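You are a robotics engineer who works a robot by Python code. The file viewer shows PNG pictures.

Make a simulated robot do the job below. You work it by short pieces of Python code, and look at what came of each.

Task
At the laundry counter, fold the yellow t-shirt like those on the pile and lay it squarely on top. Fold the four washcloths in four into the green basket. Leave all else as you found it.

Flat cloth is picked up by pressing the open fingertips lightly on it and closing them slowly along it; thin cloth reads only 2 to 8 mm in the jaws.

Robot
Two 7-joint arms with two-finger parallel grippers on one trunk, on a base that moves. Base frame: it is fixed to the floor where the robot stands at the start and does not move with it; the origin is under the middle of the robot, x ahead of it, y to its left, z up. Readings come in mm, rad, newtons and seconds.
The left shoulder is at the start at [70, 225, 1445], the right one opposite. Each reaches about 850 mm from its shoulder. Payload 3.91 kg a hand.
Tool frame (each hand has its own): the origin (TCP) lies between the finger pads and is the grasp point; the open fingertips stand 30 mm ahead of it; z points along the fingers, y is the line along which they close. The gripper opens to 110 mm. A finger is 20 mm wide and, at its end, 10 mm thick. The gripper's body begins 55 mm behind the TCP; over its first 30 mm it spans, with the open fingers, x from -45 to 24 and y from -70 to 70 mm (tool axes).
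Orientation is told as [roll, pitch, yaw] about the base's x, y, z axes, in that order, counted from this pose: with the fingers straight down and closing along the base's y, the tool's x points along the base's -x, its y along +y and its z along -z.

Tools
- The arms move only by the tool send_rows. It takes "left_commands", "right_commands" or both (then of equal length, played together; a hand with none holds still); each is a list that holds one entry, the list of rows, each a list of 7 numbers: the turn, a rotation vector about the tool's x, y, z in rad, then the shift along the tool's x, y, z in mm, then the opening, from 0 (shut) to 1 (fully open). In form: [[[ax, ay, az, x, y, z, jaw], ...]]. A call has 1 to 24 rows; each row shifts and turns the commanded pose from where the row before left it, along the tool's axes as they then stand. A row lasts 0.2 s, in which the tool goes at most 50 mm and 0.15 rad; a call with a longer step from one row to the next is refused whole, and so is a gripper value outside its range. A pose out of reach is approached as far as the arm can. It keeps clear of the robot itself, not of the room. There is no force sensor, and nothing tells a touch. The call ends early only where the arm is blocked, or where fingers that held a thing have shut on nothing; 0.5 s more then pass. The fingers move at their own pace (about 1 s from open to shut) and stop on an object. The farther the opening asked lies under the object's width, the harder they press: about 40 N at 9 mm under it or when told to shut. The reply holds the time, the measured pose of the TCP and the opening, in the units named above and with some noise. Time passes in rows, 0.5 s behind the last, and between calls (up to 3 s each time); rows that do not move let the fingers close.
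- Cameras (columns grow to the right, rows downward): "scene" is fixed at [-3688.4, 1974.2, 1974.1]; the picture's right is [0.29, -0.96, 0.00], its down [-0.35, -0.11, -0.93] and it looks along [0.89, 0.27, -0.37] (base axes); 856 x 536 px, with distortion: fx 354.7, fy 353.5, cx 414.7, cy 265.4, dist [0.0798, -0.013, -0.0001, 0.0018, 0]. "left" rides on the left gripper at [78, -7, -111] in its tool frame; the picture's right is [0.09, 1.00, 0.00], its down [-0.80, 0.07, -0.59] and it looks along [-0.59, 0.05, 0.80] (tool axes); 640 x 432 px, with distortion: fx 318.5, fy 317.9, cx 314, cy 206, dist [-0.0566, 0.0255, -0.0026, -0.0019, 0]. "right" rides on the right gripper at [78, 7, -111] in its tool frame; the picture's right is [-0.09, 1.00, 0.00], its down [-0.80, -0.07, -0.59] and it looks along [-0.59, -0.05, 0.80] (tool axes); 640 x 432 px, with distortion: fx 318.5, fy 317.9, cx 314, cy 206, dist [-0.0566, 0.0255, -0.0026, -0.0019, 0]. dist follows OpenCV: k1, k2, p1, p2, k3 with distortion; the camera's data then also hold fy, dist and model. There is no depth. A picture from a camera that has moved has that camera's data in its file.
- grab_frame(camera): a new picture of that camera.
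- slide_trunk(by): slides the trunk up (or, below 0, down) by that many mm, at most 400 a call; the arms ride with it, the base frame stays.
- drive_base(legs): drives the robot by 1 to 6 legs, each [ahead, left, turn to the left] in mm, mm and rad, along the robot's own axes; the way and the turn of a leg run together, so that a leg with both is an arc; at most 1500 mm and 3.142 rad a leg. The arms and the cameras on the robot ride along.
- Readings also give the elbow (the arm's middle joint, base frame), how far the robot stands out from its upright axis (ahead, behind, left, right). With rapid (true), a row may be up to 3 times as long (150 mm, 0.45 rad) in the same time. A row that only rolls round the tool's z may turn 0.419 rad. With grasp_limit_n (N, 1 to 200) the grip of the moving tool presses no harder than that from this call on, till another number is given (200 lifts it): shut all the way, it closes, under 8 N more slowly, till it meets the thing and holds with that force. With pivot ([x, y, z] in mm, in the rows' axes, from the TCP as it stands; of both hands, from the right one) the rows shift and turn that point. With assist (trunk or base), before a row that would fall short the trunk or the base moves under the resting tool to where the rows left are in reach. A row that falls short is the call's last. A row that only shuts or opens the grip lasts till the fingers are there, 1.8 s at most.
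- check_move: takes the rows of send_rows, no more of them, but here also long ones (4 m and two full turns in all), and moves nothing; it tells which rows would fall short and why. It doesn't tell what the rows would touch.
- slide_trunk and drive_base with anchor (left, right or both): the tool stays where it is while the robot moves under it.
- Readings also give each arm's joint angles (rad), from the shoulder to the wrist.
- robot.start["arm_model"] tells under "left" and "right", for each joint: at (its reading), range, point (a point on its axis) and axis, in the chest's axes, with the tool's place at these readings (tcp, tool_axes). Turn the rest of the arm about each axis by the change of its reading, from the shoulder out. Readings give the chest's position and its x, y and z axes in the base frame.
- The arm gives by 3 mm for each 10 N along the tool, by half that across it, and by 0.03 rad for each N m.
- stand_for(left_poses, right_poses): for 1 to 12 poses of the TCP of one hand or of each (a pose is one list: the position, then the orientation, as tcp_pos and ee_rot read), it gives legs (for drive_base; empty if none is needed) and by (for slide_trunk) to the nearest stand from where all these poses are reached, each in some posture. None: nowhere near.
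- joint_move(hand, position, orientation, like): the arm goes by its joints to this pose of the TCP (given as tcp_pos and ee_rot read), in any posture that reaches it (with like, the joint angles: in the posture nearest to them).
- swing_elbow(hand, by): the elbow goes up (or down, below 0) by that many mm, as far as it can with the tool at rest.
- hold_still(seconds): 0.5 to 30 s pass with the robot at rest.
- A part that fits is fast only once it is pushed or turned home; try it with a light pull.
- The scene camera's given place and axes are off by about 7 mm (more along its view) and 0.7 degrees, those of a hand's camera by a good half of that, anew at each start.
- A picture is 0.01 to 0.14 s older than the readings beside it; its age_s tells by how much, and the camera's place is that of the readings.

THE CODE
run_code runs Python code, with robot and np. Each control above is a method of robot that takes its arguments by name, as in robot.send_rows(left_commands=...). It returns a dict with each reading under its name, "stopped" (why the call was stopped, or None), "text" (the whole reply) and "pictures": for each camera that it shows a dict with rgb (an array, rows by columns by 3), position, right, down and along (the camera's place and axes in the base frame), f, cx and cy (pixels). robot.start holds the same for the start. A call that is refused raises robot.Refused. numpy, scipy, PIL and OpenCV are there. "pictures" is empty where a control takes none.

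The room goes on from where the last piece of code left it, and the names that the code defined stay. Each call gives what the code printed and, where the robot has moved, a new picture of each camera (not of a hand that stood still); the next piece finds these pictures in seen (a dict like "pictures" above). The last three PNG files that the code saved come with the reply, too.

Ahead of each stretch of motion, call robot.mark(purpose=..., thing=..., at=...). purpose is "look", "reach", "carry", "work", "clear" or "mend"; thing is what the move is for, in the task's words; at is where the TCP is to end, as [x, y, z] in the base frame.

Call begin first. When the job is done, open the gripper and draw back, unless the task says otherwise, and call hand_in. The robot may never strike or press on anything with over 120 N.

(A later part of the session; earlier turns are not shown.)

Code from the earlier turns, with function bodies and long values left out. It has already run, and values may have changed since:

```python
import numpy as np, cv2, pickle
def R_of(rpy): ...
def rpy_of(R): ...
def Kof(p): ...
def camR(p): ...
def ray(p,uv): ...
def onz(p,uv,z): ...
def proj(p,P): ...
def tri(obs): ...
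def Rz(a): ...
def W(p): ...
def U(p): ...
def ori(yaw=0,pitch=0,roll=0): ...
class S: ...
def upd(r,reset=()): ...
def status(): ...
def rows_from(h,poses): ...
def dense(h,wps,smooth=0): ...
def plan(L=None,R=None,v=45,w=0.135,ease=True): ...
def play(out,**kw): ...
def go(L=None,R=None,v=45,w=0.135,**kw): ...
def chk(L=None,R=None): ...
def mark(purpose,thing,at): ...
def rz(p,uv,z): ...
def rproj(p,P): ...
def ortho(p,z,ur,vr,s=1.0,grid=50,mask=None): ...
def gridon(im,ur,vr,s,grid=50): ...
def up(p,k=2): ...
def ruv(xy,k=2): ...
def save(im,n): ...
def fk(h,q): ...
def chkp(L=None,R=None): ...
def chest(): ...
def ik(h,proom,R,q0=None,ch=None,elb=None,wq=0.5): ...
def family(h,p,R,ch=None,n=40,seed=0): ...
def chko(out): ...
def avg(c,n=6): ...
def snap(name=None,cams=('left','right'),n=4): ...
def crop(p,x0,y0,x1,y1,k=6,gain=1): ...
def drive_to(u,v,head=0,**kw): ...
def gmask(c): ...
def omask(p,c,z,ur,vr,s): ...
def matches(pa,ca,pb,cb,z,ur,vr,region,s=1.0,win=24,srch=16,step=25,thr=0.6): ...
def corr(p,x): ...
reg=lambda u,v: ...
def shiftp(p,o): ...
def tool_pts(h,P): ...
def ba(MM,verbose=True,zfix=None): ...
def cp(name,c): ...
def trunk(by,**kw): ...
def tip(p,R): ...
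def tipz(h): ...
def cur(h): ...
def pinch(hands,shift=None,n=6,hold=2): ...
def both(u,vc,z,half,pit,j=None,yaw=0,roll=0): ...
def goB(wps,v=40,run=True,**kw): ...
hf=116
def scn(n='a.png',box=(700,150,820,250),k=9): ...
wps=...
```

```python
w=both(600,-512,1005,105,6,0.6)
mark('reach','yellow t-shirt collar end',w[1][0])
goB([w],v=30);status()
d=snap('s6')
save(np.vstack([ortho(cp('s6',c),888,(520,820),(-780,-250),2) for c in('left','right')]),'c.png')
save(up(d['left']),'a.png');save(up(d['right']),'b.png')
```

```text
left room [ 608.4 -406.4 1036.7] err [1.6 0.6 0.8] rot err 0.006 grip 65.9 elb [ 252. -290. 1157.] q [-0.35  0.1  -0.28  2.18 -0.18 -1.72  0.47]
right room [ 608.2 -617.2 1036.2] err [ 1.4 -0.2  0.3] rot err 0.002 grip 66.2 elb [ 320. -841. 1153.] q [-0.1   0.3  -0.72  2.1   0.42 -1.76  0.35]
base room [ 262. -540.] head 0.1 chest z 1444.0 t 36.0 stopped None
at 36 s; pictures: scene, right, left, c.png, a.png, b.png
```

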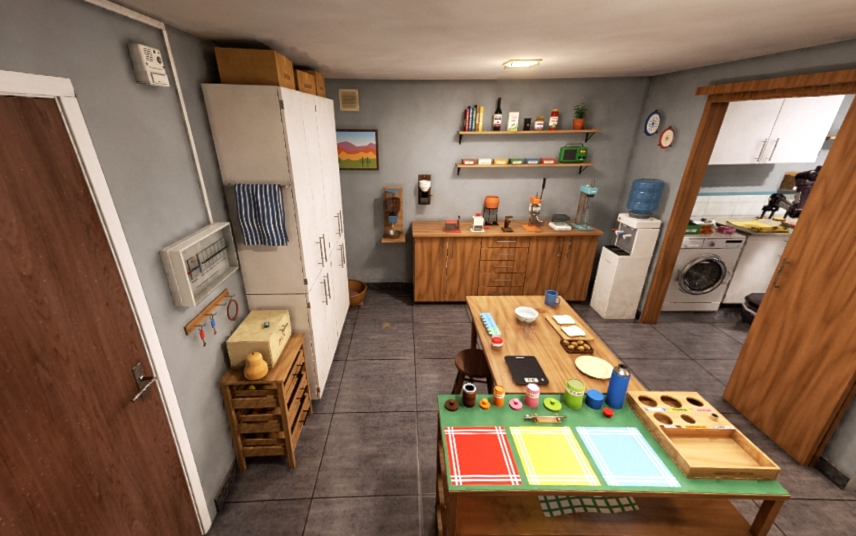

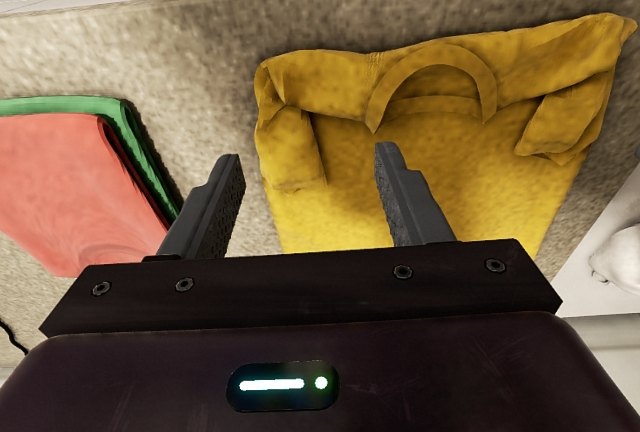

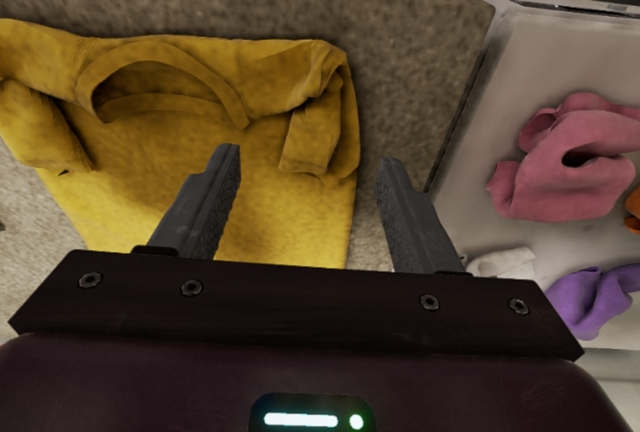

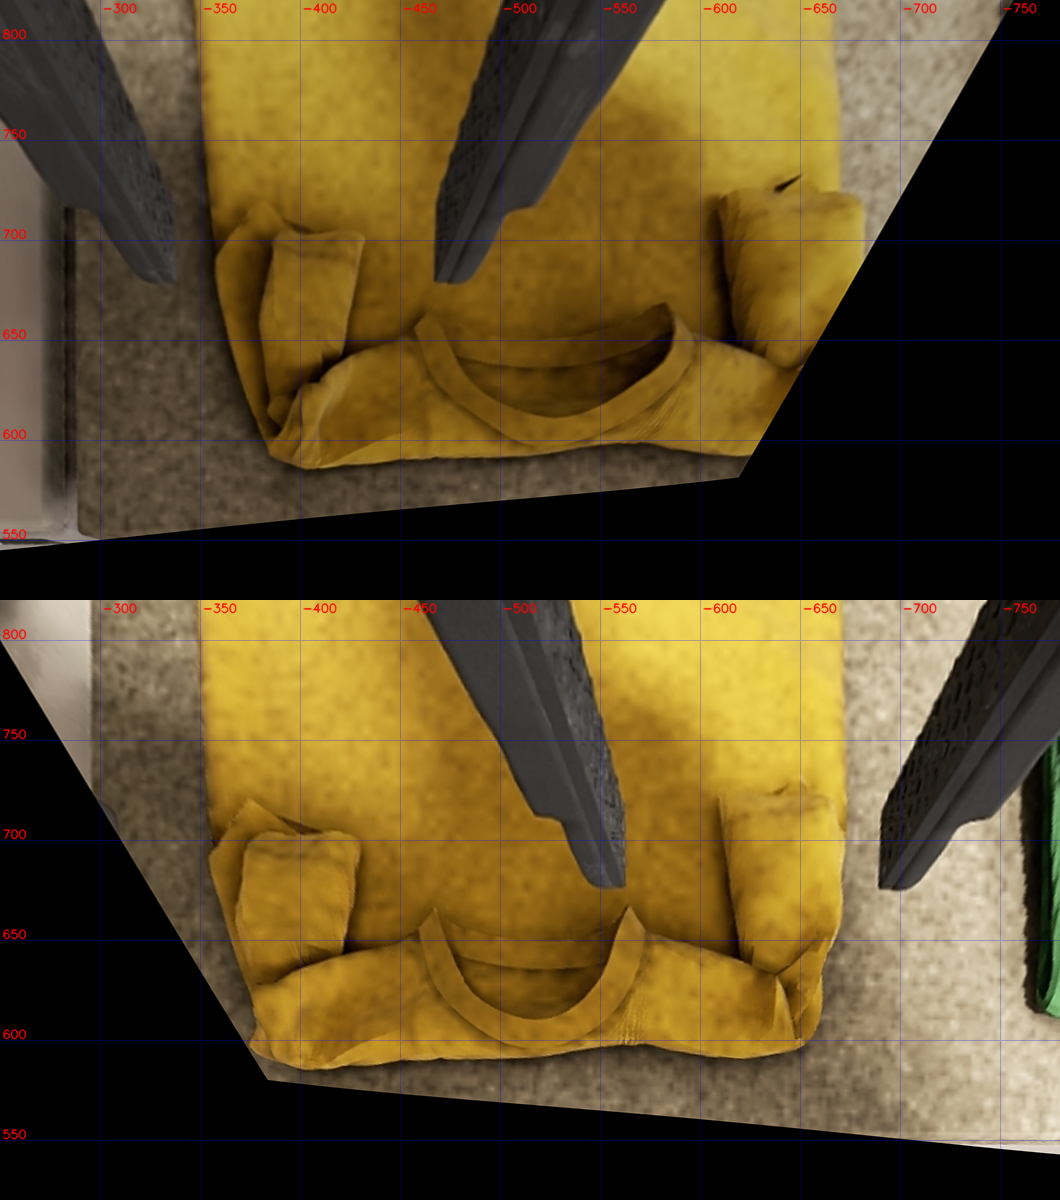

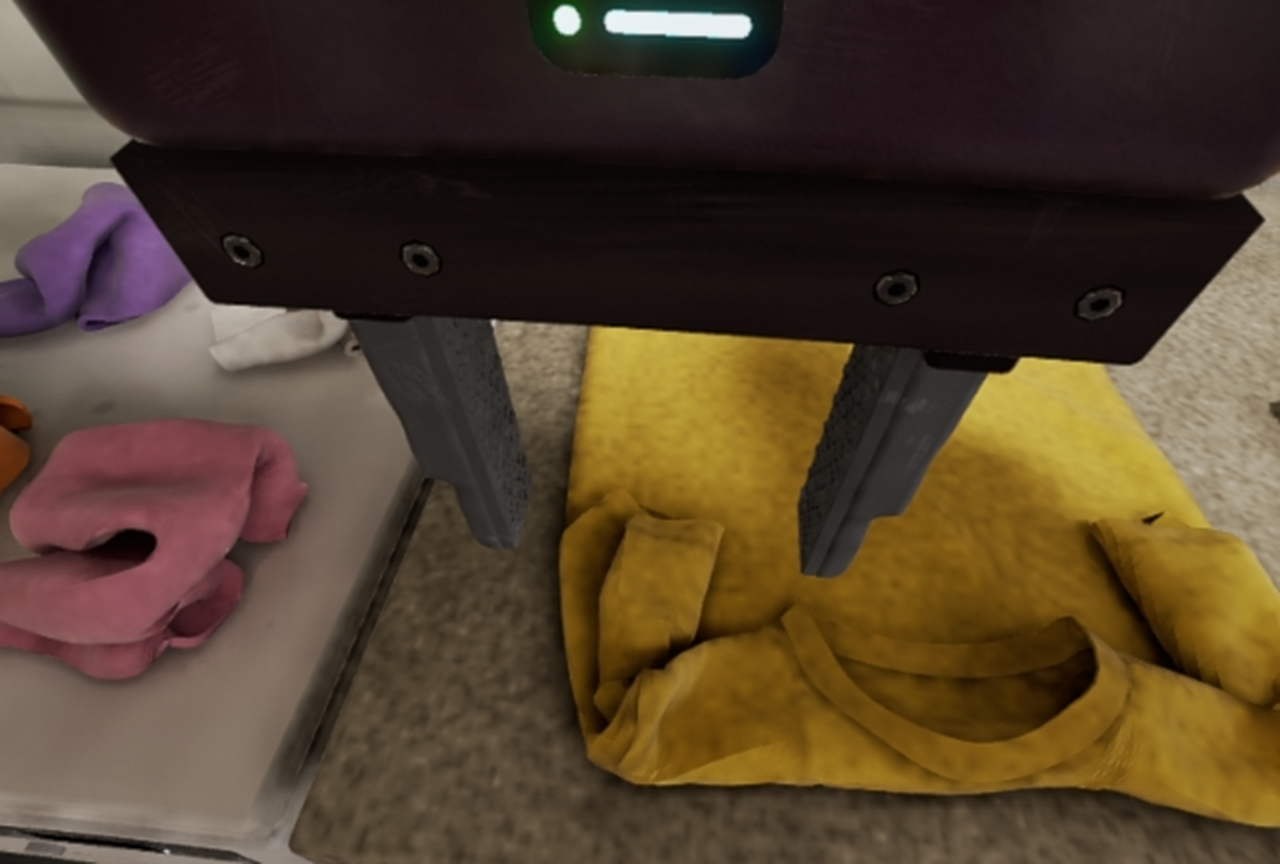

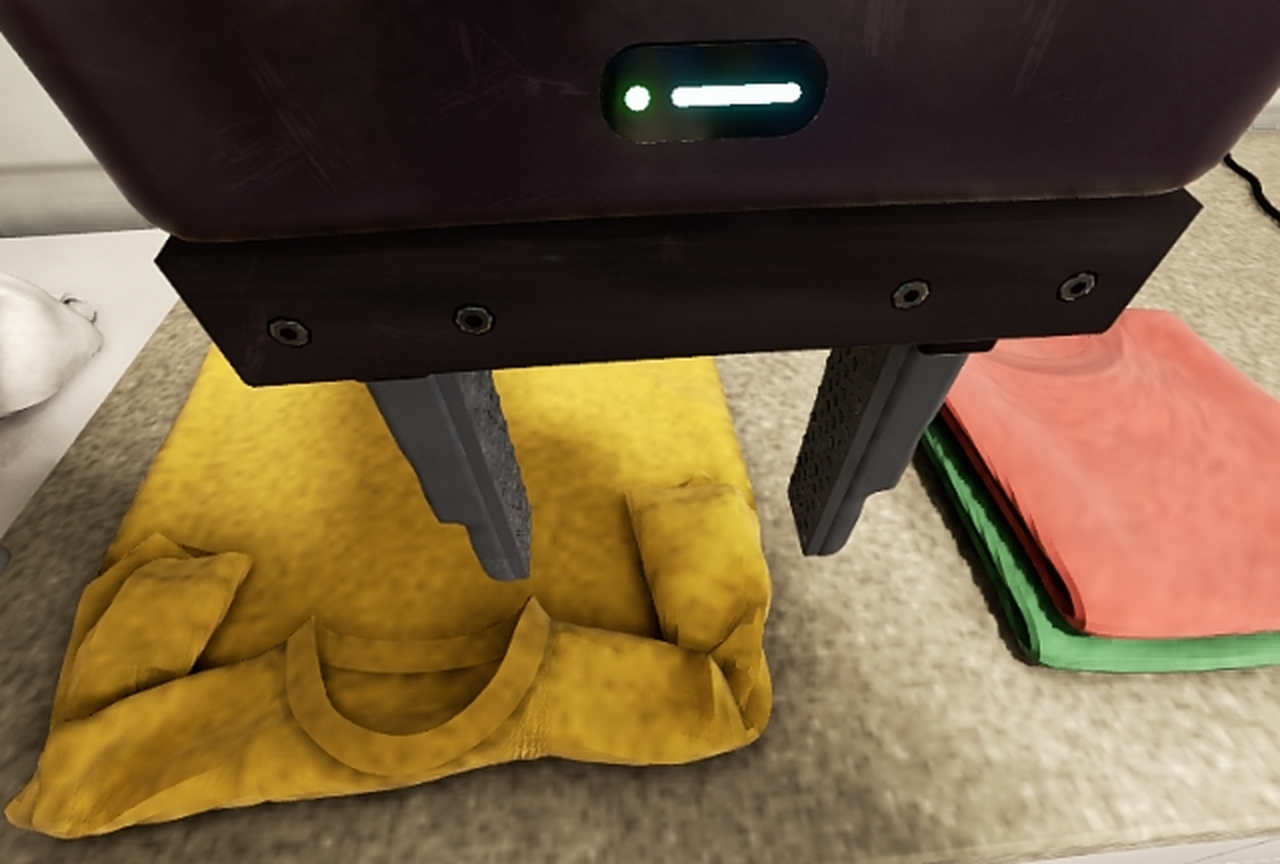

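```python
lib6=r'''
def sweep(pa,pb,ur,vr,zs,s=1.0,sig=4.0,ma=None,mb=None):
    best=None;sc=[]
    for z in zs:
        G=[]
        for p in(pa,pb):
            g=np.log(ortho(p,z,ur,vr,s,grid=0).astype(np.float32).mean(2)+8)
            g=cv2.GaussianBlur(g,(0,0),0.8*s);G.append(g-cv2.GaussianBlur(g,(0,0),4*s))
        B=lambda x:cv2.GaussianBlur(x,(0,0),sig*s)
        sc.append(B(G[0]*G[1])/np.sqrt(B(G[0]**2)*B(G[1]**2)+1e-9))
    sc=np.array(sc);sc=cv2.GaussianBlur(sc.transpose(1,2,0),(0,0),1.5*s).transpose(2,0,1)
    return np.array(zs)[sc.argmax(0)],sc.max(0)
def hshow(Z,Cf,ur,vr,s,z0,z1,thr=0.5,step=25,k=2):
    im=cv2.applyColorMap(np.clip((Z-z0)/(z1-z0)*255,0,255).astype(np.uint8),cv2.COLORMAP_TURBO)[...,::-1].copy()
    im[Cf<thr]=60;im=cv2.resize(im,None,fx=k,fy=k,interpolation=cv2.INTER_NEAREST)
    for u in range(int(np.ceil(ur[0]/step+.01))*step,int(ur[1]),step):
        for v in range(int(np.ceil(vr[0]/step+.01))*step,int(vr[1]),step):
            y,x=int((ur[1]-u)*s),int((vr[1]-v)*s)
            if Cf[y,x]>=thr: cv2.putText(im,str(int(round(Z[y,x]-z0))),(x*k-7,y*k+4),0,0.4,(255,255,255),1,cv2.LINE_AA)
    return gridon(im,ur,vr,s*k)
def T2(name,a,b,nb=None):
    Xw,e=tri([(cp(name,'left'),ruv(a)),(cp(nb or name,'right'),ruv(b))]);return U(Xw).round(1),e[0]
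'''
open('lib6.py','w').write(lib6); exec(lib6)
ur,vr=(560,780),(-720,-300)
Z,Cf=sweep(cp('s6','left'),cp('s6','right'),ur,vr,np.arange(876,925,1.0),s=1.0,sig=5)
save(hshow(Z,Cf,ur,vr,1.0,876,916,step=15,k=3),'a.png')
for n,a,b in(('neckL',(797,603),(314,617)),('neckR',(1078,618),(533,596)),('tipL',(722,523),(252,555)),('tipR',(1092,523),(625,493)),('cuffL low',(620,489),(162,533)),('front collar',(965,743),(405,736)),('back collar',(960,648),(430,638))): print(n,T2('s6',a,b))
```

```text
neckL (array([ 667.6, -465.4,  883. ]), 0.5)
neckR (array([ 653.6, -568.6,  911. ]), 0.4)
tipL (array([ 699.8, -431.1,  891.8]), 0.7)
tipR (array([ 719.7, -609.3,  890.3]), 0.0)
cuffL low (array([ 716.4, -381.3,  891.8]), 0.1)
front collar (array([ 607.6, -519.9,  895.6]), 0.3)
back collar (array([ 644.2, -525.1,  898.9]), 0.5)
at 36 s; pictures: a.png
```

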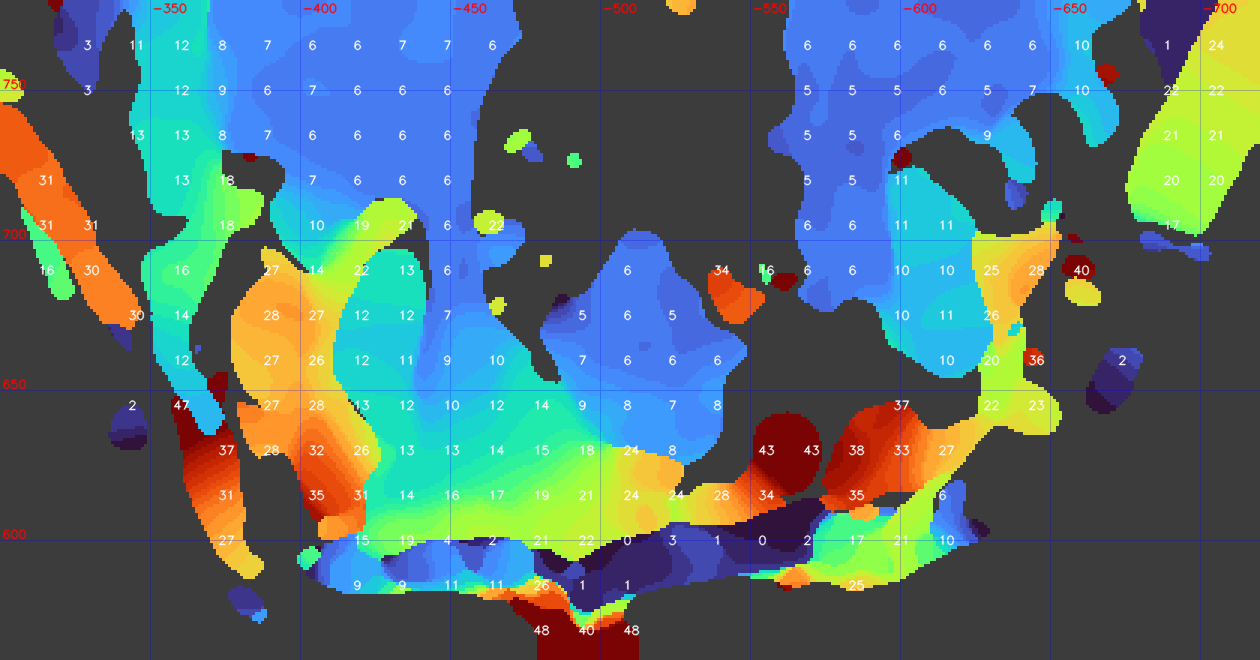

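```python
def T(p,R,j=None): return (tip(p,R),R,j)
def run(L=None,R=None,v=40,**kw):
    out=plan(L,R,v=v);t=chko(out)
    if not t.startswith('every'): print(t);return False
    return play(out,**kw)
Rv=ori(0,0)
mark('mend','yellow t-shirt collar',[643,-573,917])
ok=run(L=[T([615,-375,1000],ori(-10,6),0.5),T([615,-375,1000],ori(-10,6),0.5)],R=[T([643,-573,935],Rv,0.56),T([643,-573,887],Rv)],v=[35,20])
status();d=snap('s7')
```

```text
left room [ 621.9 -376.  1031.4] err [0.1 0.1 0.5] rot err 0.005 grip 54.9 elb [ 254. -347. 1156.] q [-0.34 -0.1  -0.02  2.15 -0.55 -1.72  0.33]
right room [ 642.7 -573.2  917.4] err [-0.3 -0.2  0.4] rot err 0.002 grip 59.2 elb [ 338. -759. 1144.] q [-0.04  0.01 -0.63  1.57  0.37 -1.52  0.26]
base room [ 262. -540.] head 0.1 chest z 1444.0 t 39.7 stopped None
at 40 s; pictures: scene, right, left
```

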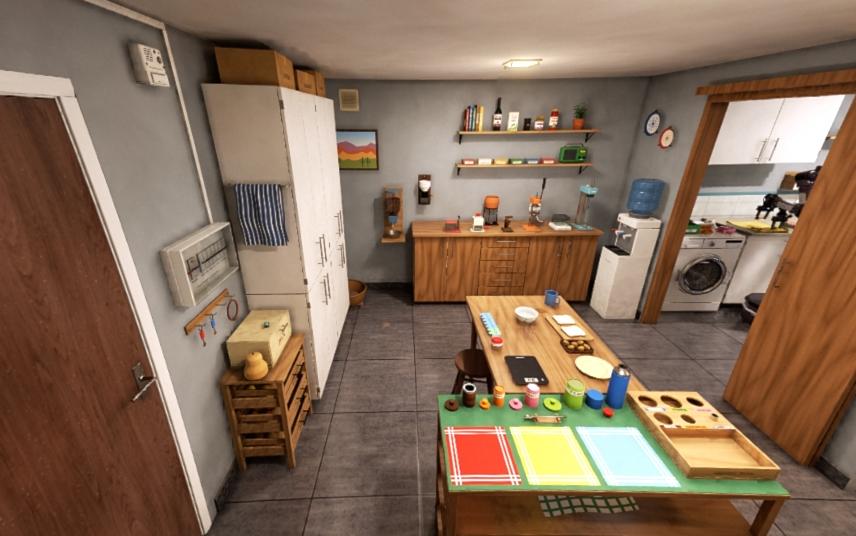

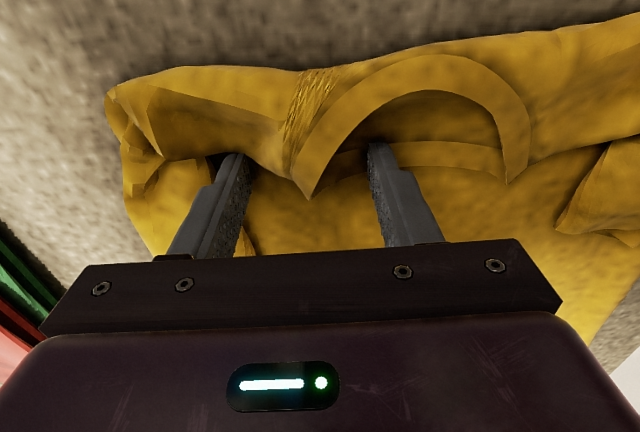

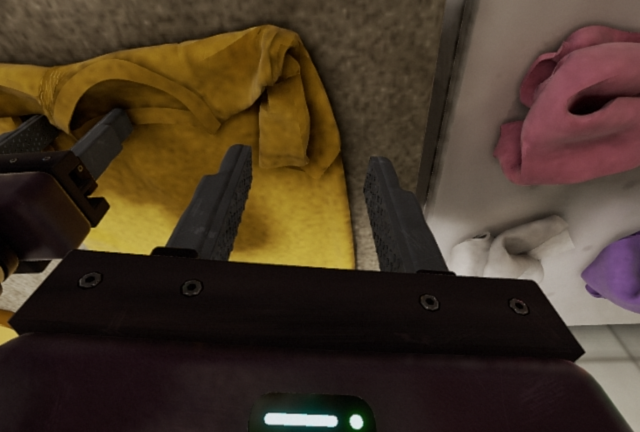

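```python
pinch(('right',),{'right':[-3,0,0]},n=6);status()
if S.last['right_grip_width']>1:
    mark('mend','yellow t-shirt collar',[590,-578,975])
    run(R=[T([630,-575,920],ori(0,5)),T([590,-578,950],ori(0,15))],v=20);status()
```

```text
left room [ 621.8 -376.1 1031.4] err [0.1 0.  0.5] rot err 0.005 grip 54.9 elb [ 255. -347. 1156.] q [-0.34 -0.1  -0.02  2.15 -0.55 -1.72  0.33]
right room [ 640.  -573.   917.7] err [0.  0.  0.7] rot err 0.004 grip 3.1 elb [ 337. -761. 1144.] q [-0.05  0.02 -0.64  1.58  0.37 -1.52  0.26]
base room [ 262. -540.] head 0.1 chest z 1444.1 t 52.3 stopped None
left room [ 622.  -376.5 1031.5] err [ 0.3 -0.3  0.6] rot err 0.005 grip 54.9 elb [ 255. -347. 1156.] q [-0.34 -0.1  -0.01  2.14 -0.55 -1.72  0.33]
right room [ 592.  -578.1  982. ] err [ 0.1 -0.1  0.4] rot err 0.004 grip 3.1 elb [ 341. -868. 1162.] q [-0.01  0.4  -1.04  1.98  0.56 -1.48  0.54]
base room [ 262. -540.] head 0.1 chest z 1444.0 t 53.9 stopped None
at 54 s; pictures: scene, right
```

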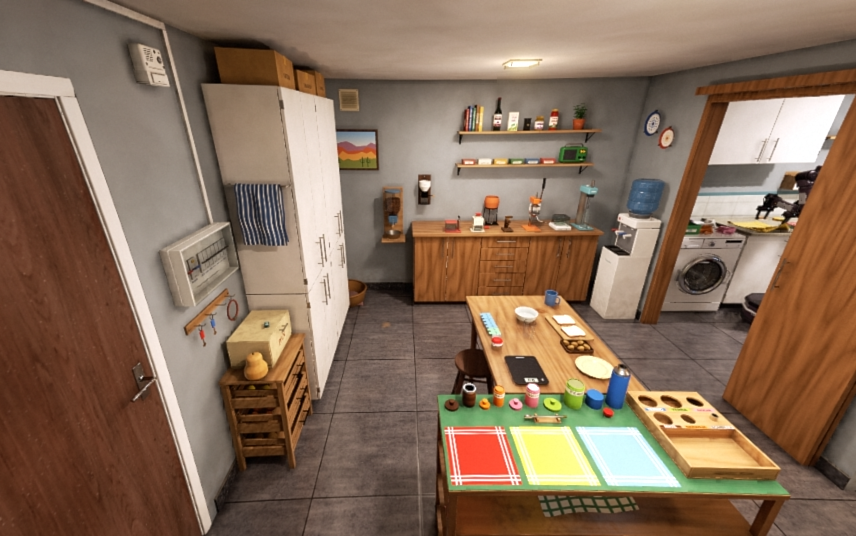

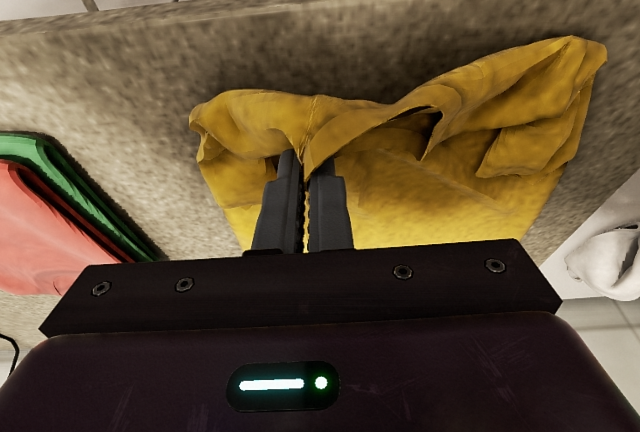

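```python
d=snap('s8');save(np.clip(up(d['left'])*1.4,0,255).astype(np.uint8),'a.png');save(up(d['right']),'b.png')
```

```text
at 54 s; pictures: a.png, b.png
```

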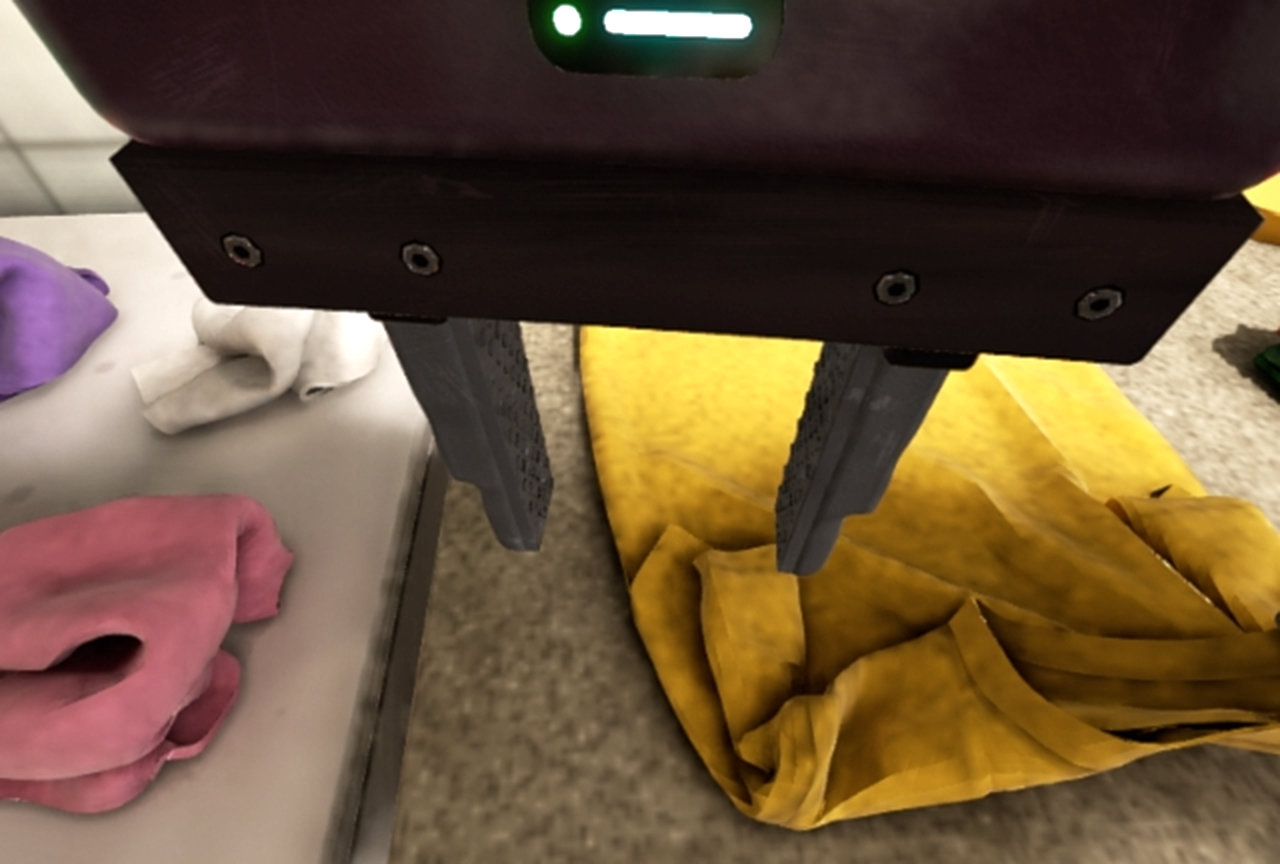

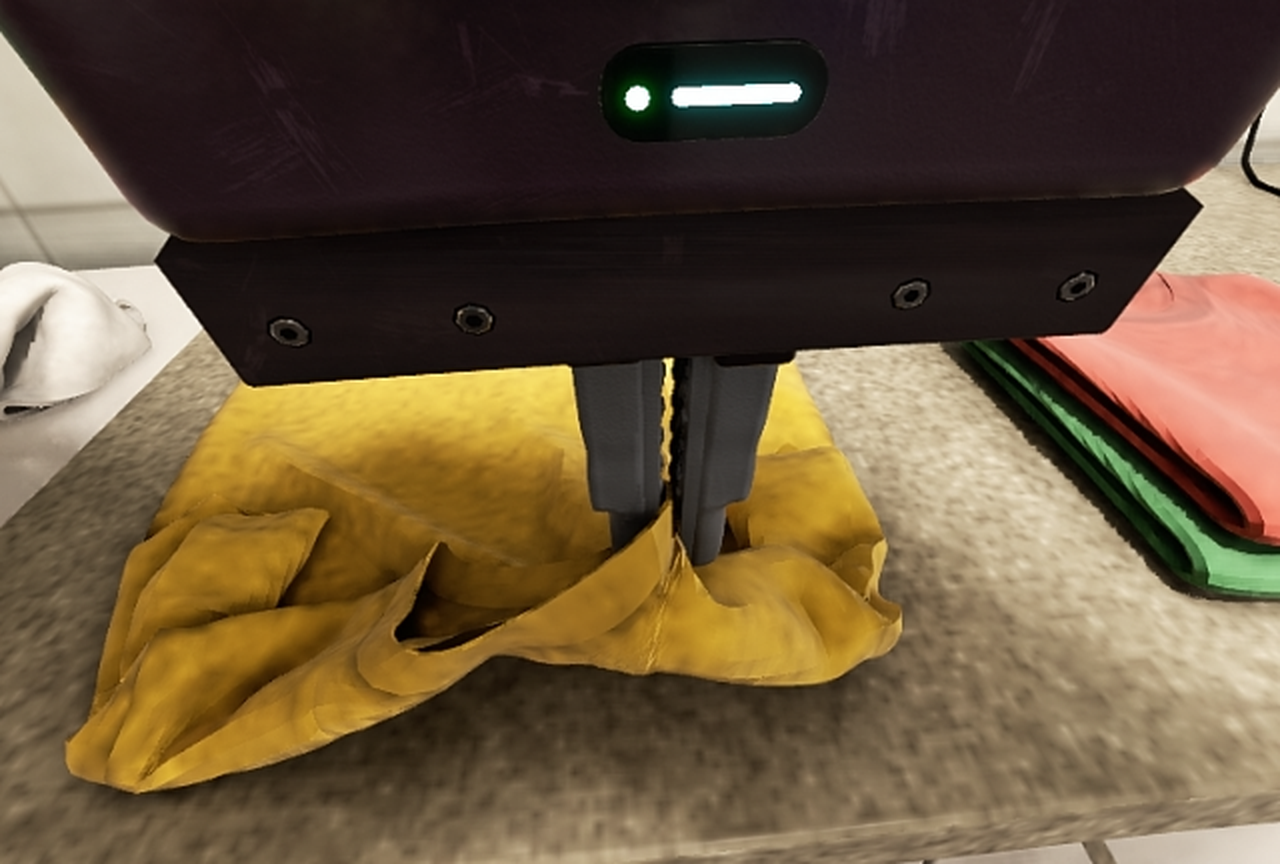

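```python
print(T2('s8',(972,596),(440,541)))
mark('mend','yellow t-shirt collar',[525,-578,925])
run(R=[T([550,-578,935],ori(0,25)),T([527,-576,897],ori(0,32))],v=20);status()
d=snap('s9');save(np.clip(up(d['left'])*1.4,0,255).astype(np.uint8),'a.png')
```

```text
(array([ 648.6, -503.1,  909.1]), 0.4)
left room [ 621.7 -376.4 1031.5] err [ 0.  -0.2  0.6] rot err 0.005 grip 54.9 elb [ 255. -347. 1156.] q [-0.34 -0.1  -0.02  2.15 -0.55 -1.72  0.33]
right room [ 519.7 -576.5  928. ] err [ 0.1 -0.5  0.3] rot err 0.004 grip 3.1 elb [ 483. -872. 1205.] q [ 0.59  0.41 -2.17  1.84  1.14 -1.35  1.  ]
base room [ 262. -540.] head 0.1 chest z 1444.1 t 55.7 stopped None
at 56 s; pictures: scene, right, a.png
```

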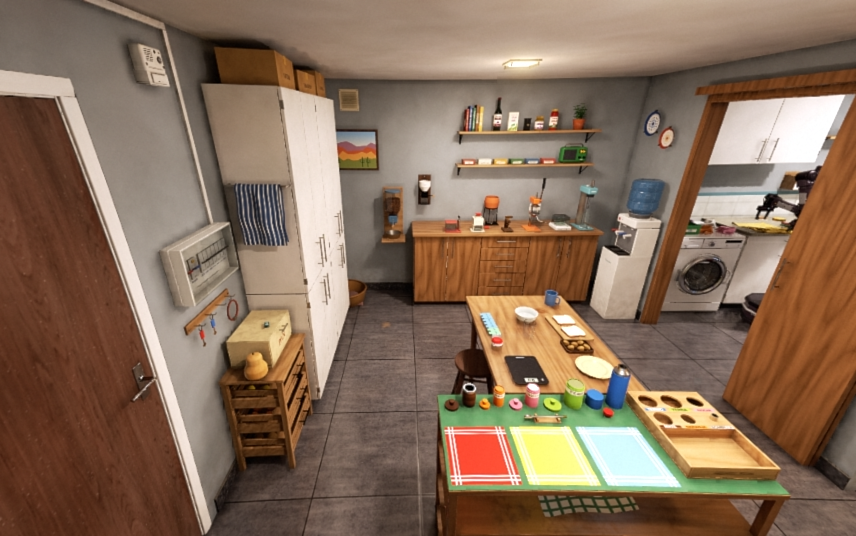

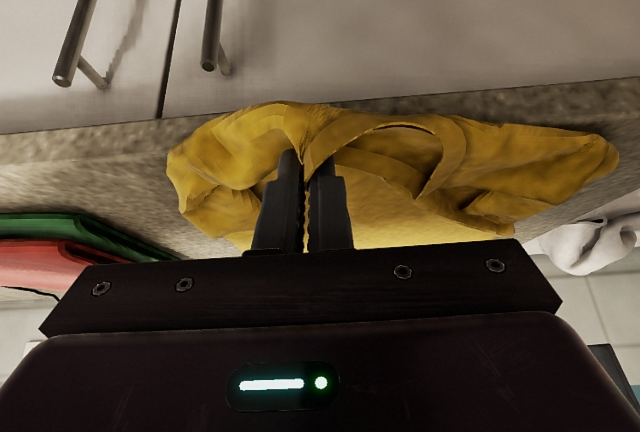

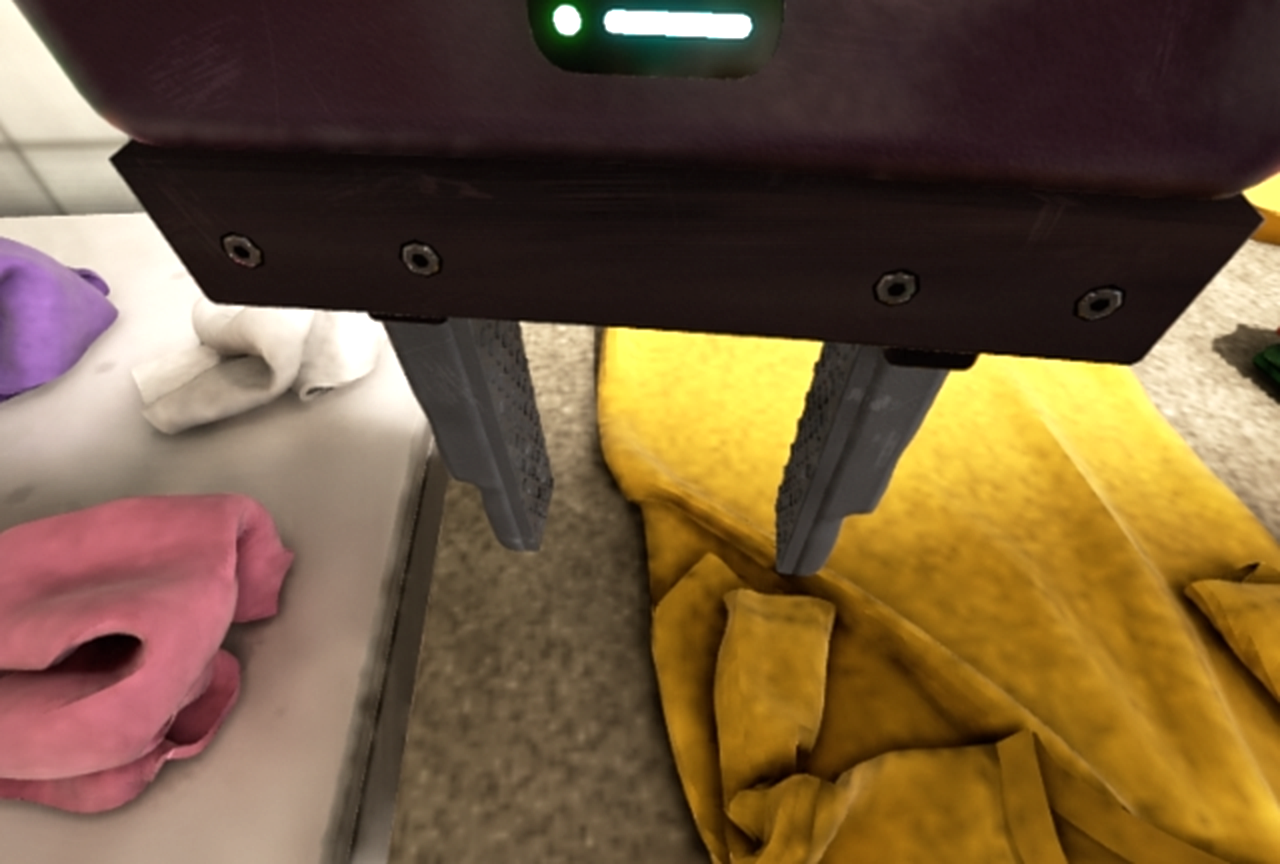

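```python
mark('clear','yellow t-shirt collar',[600,-620,1036])
Rr=ori(0,32)
ok=run(R=[T([520,-576,896],Rr,0.0),T([514,-576,896],Rr,0.3),T([514,-576,900],Rr,0.4),T([522,-585,950],ori(0,22),0.5),T([585,-625,1005],ori(0,6),0.6)],v=[10,3,4,25,30]);status()
if ok:
    d=snap('s10');save(np.clip(up(d['left'])*1.3,0,255).astype(np.uint8),'a.png');save(up(d['right']),'b.png')
```

```text
left room [ 621.8 -376.6 1031.6] err [ 0.  -0.5  0.7] rot err 0.005 grip 54.9 elb [ 255. -347. 1156.] q [-0.34 -0.1  -0.01  2.15 -0.55 -1.72  0.33]
right room [ 591.2 -624.4 1036.2] err [-0.6  0.6  0.3] rot err 0.005 grip 66.3 elb [ 315. -860. 1159.] q [-0.12  0.37 -0.78  2.15  0.53 -1.75  0.31]
base room [ 262. -540.] head 0.1 chest z 1443.7 t 59.8 stopped None
at 60 s; pictures: scene, right, a.png, b.png
```

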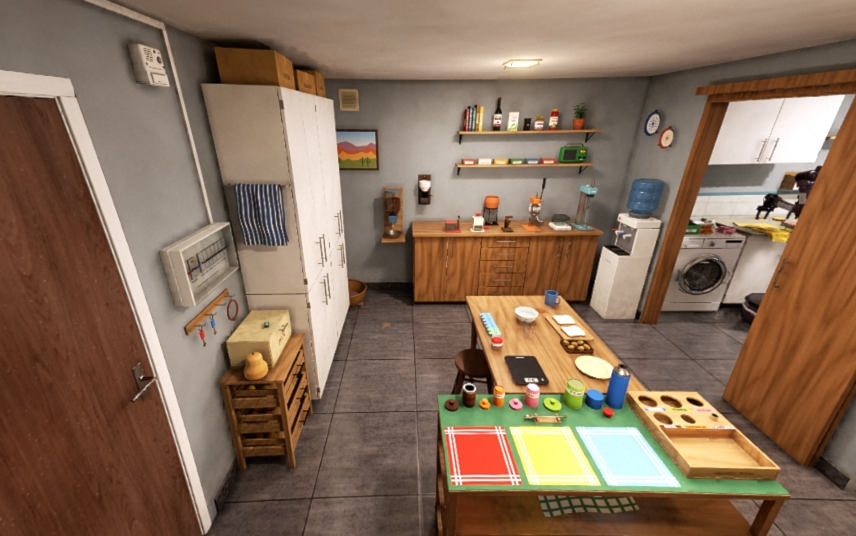

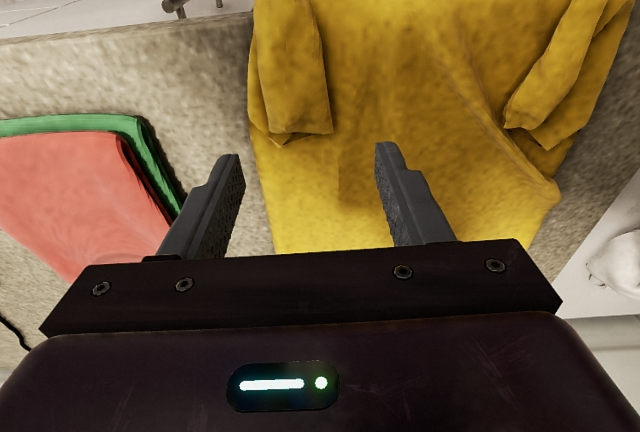

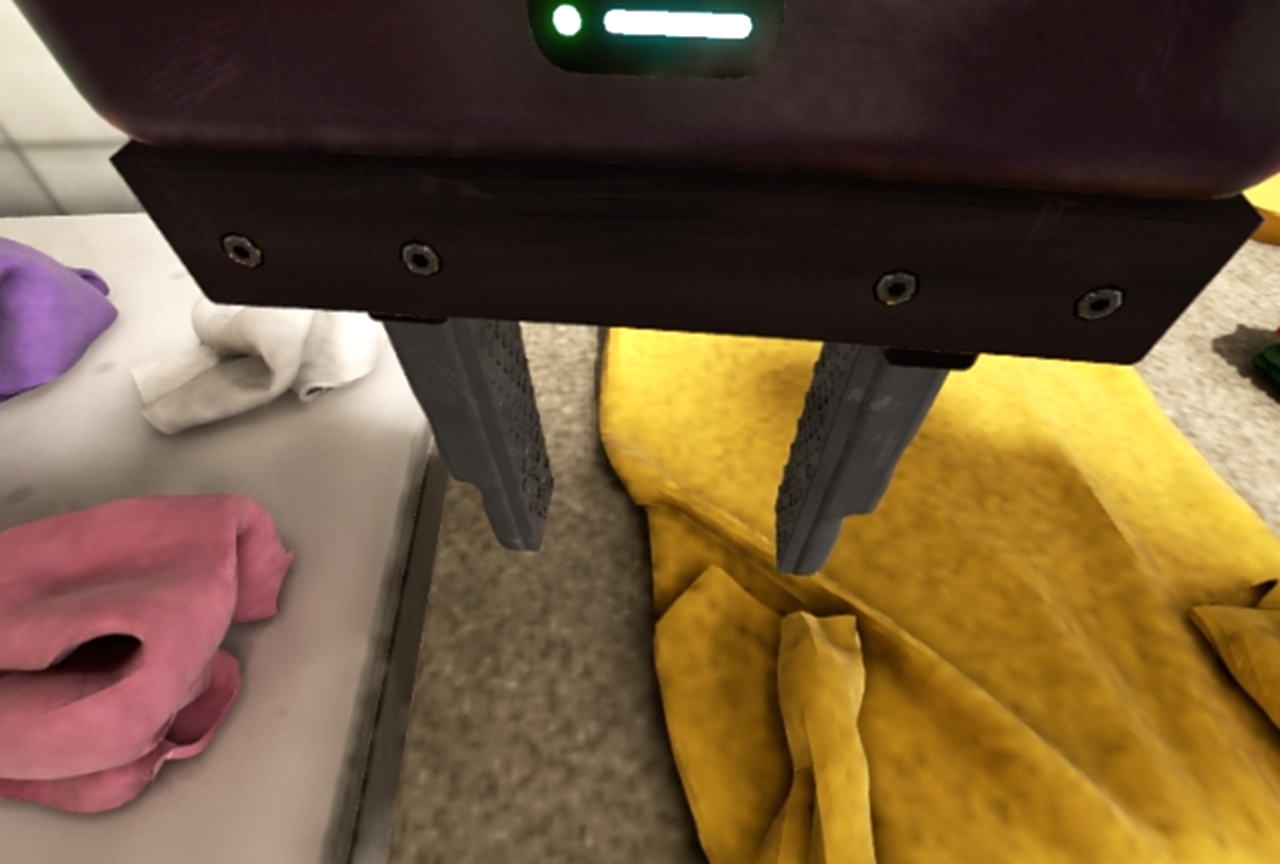

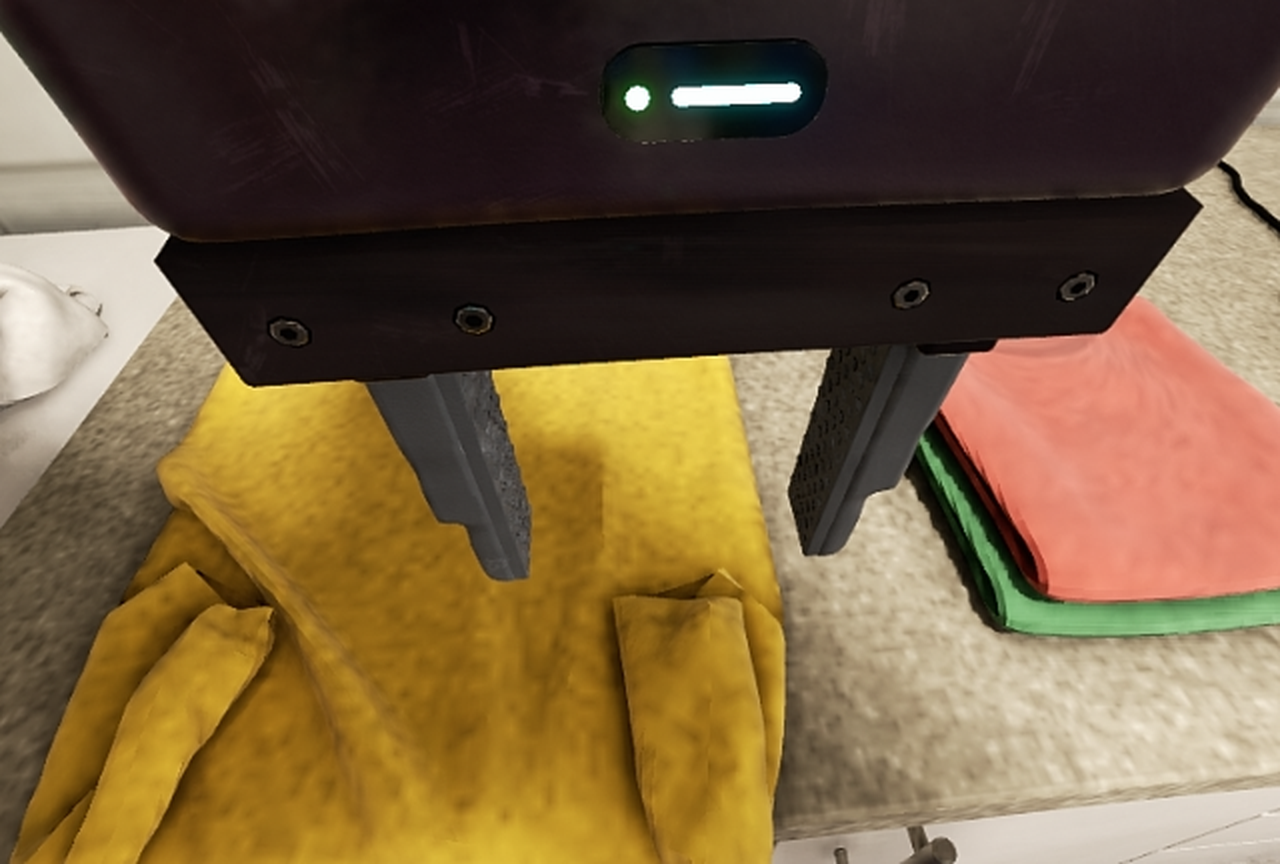

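```python
w=both(870,-515,1100,150,25,0.42)
mark('reach','yellow t-shirt hem',w[1][0]-[0,0,130])
if goB([w],v=45):
    trunk(-130);status();d=snap('s11')
    save(np.vstack([ortho(cp('s11',c),883,(780,1060),(-760,-250),2) for c in('left','right')]),'c.png')
```

```text
left room [ 867.  -366.2 1002.8] err [0. 0. 0.] rot err 0.0 grip 45.9 elb [ 459. -319. 1040.] q [ 0.36 -0.   -0.04  1.67 -0.47 -1.59  0.51]
right room [ 867.2 -664.9 1002.3] err [0. 0. 0.] rot err 0.0 grip 46.3 elb [ 464. -766. 1043.] q [ 0.38  0.02 -0.31  1.65  0.11 -1.59  0.2 ]
base room [ 262. -540.] head 0.1 chest z 1314.2 t 64.5 stopped None
at 65 s; pictures: scene, right, left, c.png
```

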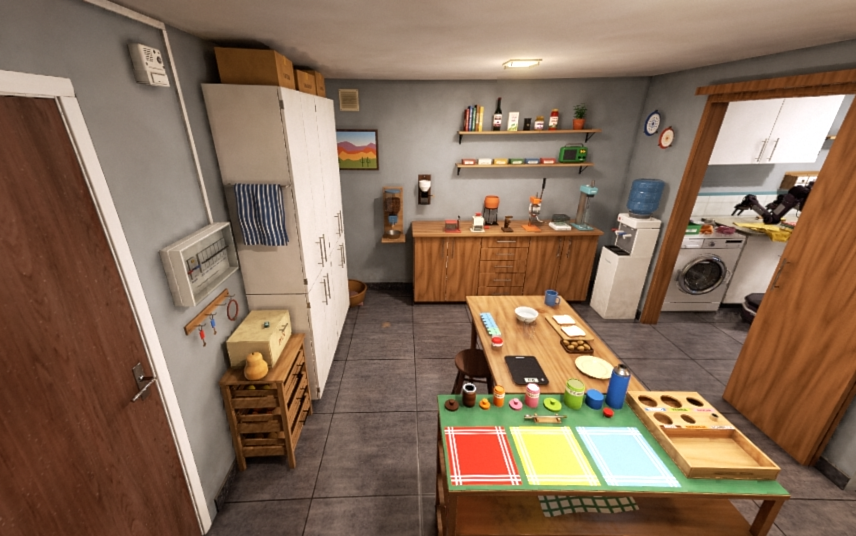

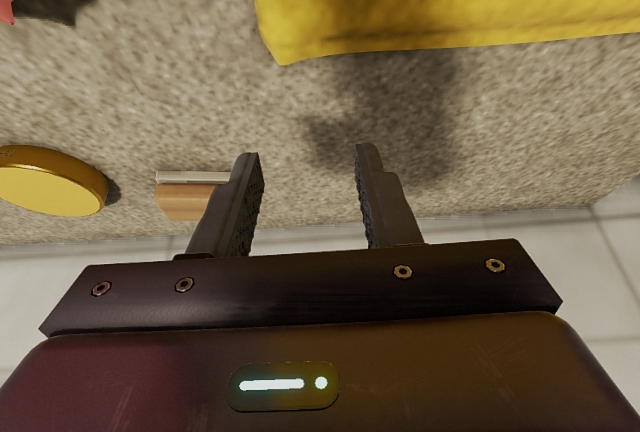

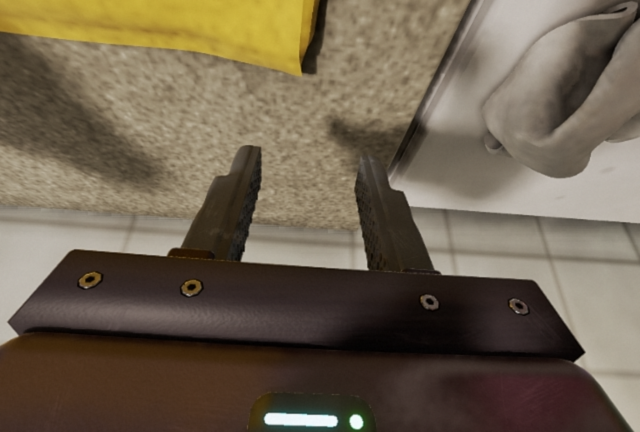

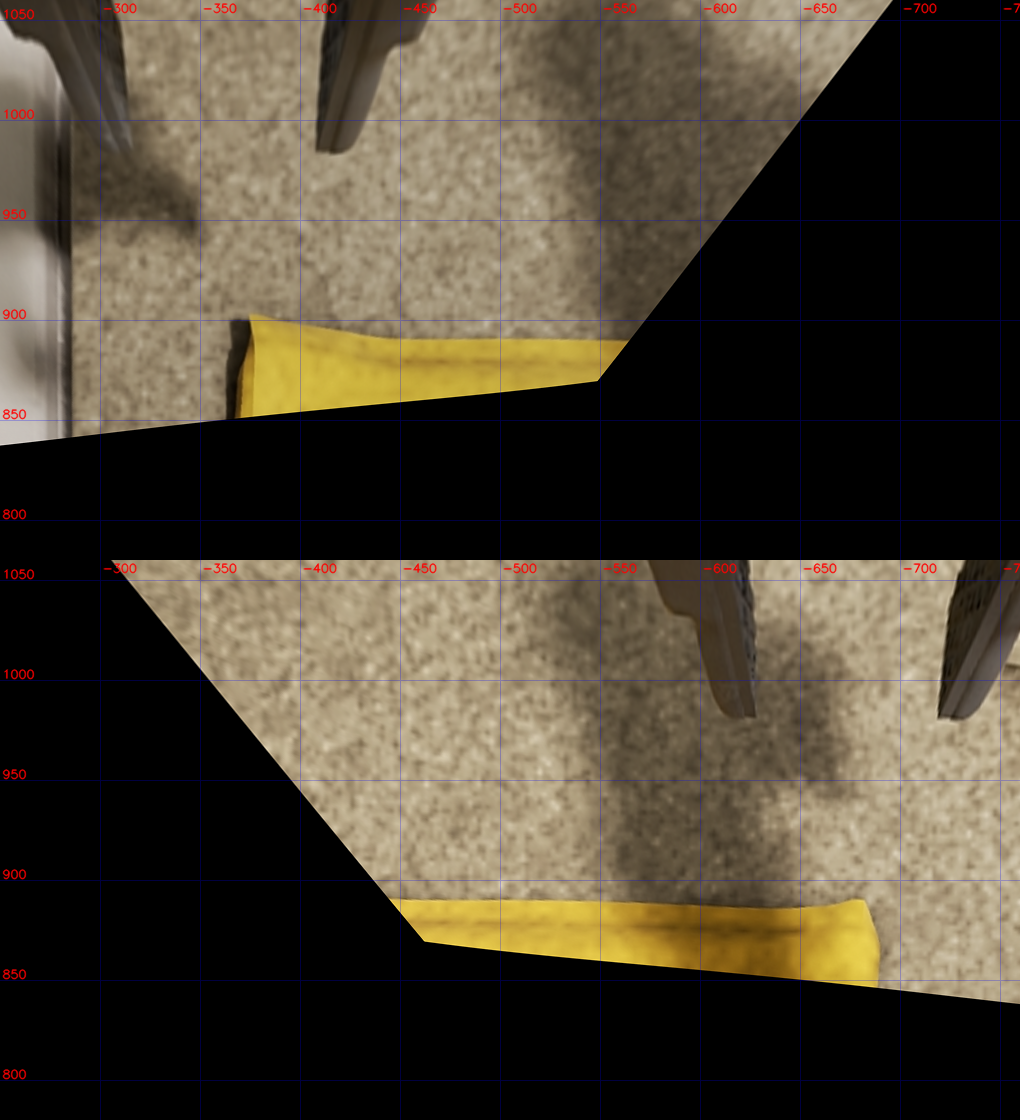

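```python
ur,vr=(570,880),(-1030,-730)
ims=[]
for z in(900,908):
    ims.append(np.hstack([ortho(cp(n,'right'),z,ur,vr,1.5,grid=25) for n in('s1','s5','s10')]))
save(np.vstack(ims),'a.png')
```

```text
at 65 s; pictures: a.png
```

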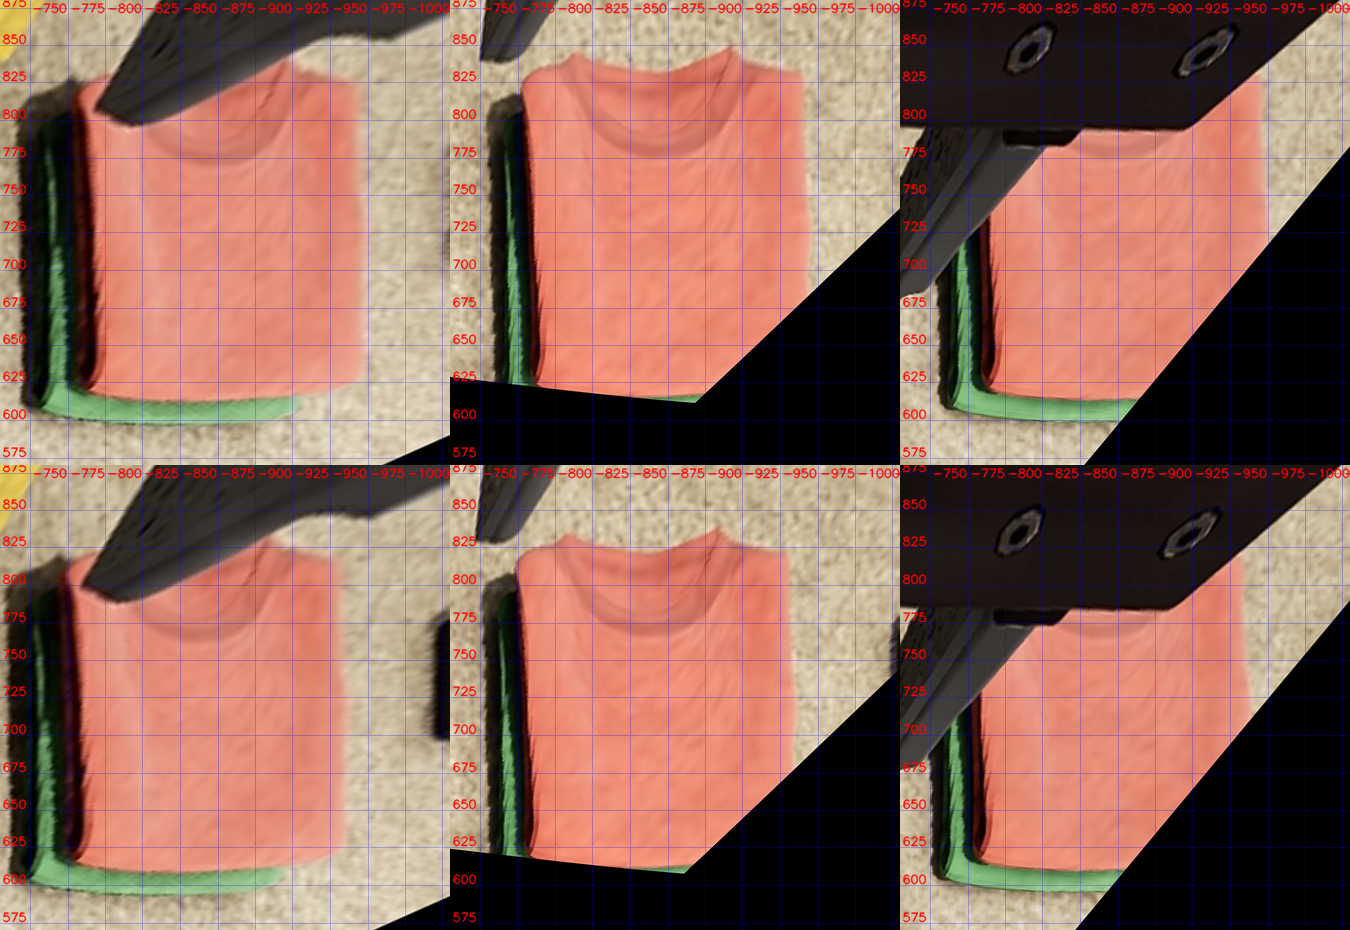

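```python
Rg=ori(0,24);ZP=878.5
mark('reach','yellow t-shirt hem corners',tip([872,-673,ZP],Rg))
run(L=[T([880,-385,ZP+14],Rg,0.37),T([880,-385,ZP],Rg)],R=[T([872,-673,ZP+14],Rg,0.37),T([872,-673,ZP],Rg)],v=[30,7]);status()
print([round(tipz(h),1) for h in('left','right')])
d=snap('s12',n=1)
pinch(('left','right'),{'left':[0,-15,0],'right':[0,15,0]},n=5);status()
save(np.hstack([up(d['left'],1),up(d['right'],1)]),'a.png')
```

```text
left room [ 877.  -384.7  912.8] err [0.1 0.3 2.8] rot err 0.011 grip 39.9 elb [ 455. -291. 1040.] q [ 0.34  0.1  -0.21  1.46 -0.37 -1.34  0.58]
right room [ 868.6 -673.4  912. ] err [-0.3 -0.4  2. ] rot err 0.011 grip 42.4 elb [ 442. -764. 1034.] q [ 0.3   0.01 -0.27  1.48  0.09 -1.35  0.18]
base room [ 262. -540.] head 0.1 chest z 1314.4 t 66.1 stopped None
[np.float64(881.4), np.float64(880.6)]
left room [ 877.5 -398.8  912.9] err [0.5 1.2 2.9] rot err 0.011 grip 2.7 elb [ 458. -292. 1041.] q [ 0.36  0.1  -0.26  1.45 -0.34 -1.34  0.6 ]
right room [ 869.4 -657.9  912.1] err [0.4 0.1 2.1] rot err 0.01 grip 2.5 elb [ 447. -762. 1035.] q [ 0.32  0.01 -0.32  1.47  0.12 -1.36  0.2 ]
base room [ 262. -540.] head 0.1 chest z 1314.3 t 68.1 stopped None
at 68 s; pictures: scene, right, left, a.png
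```

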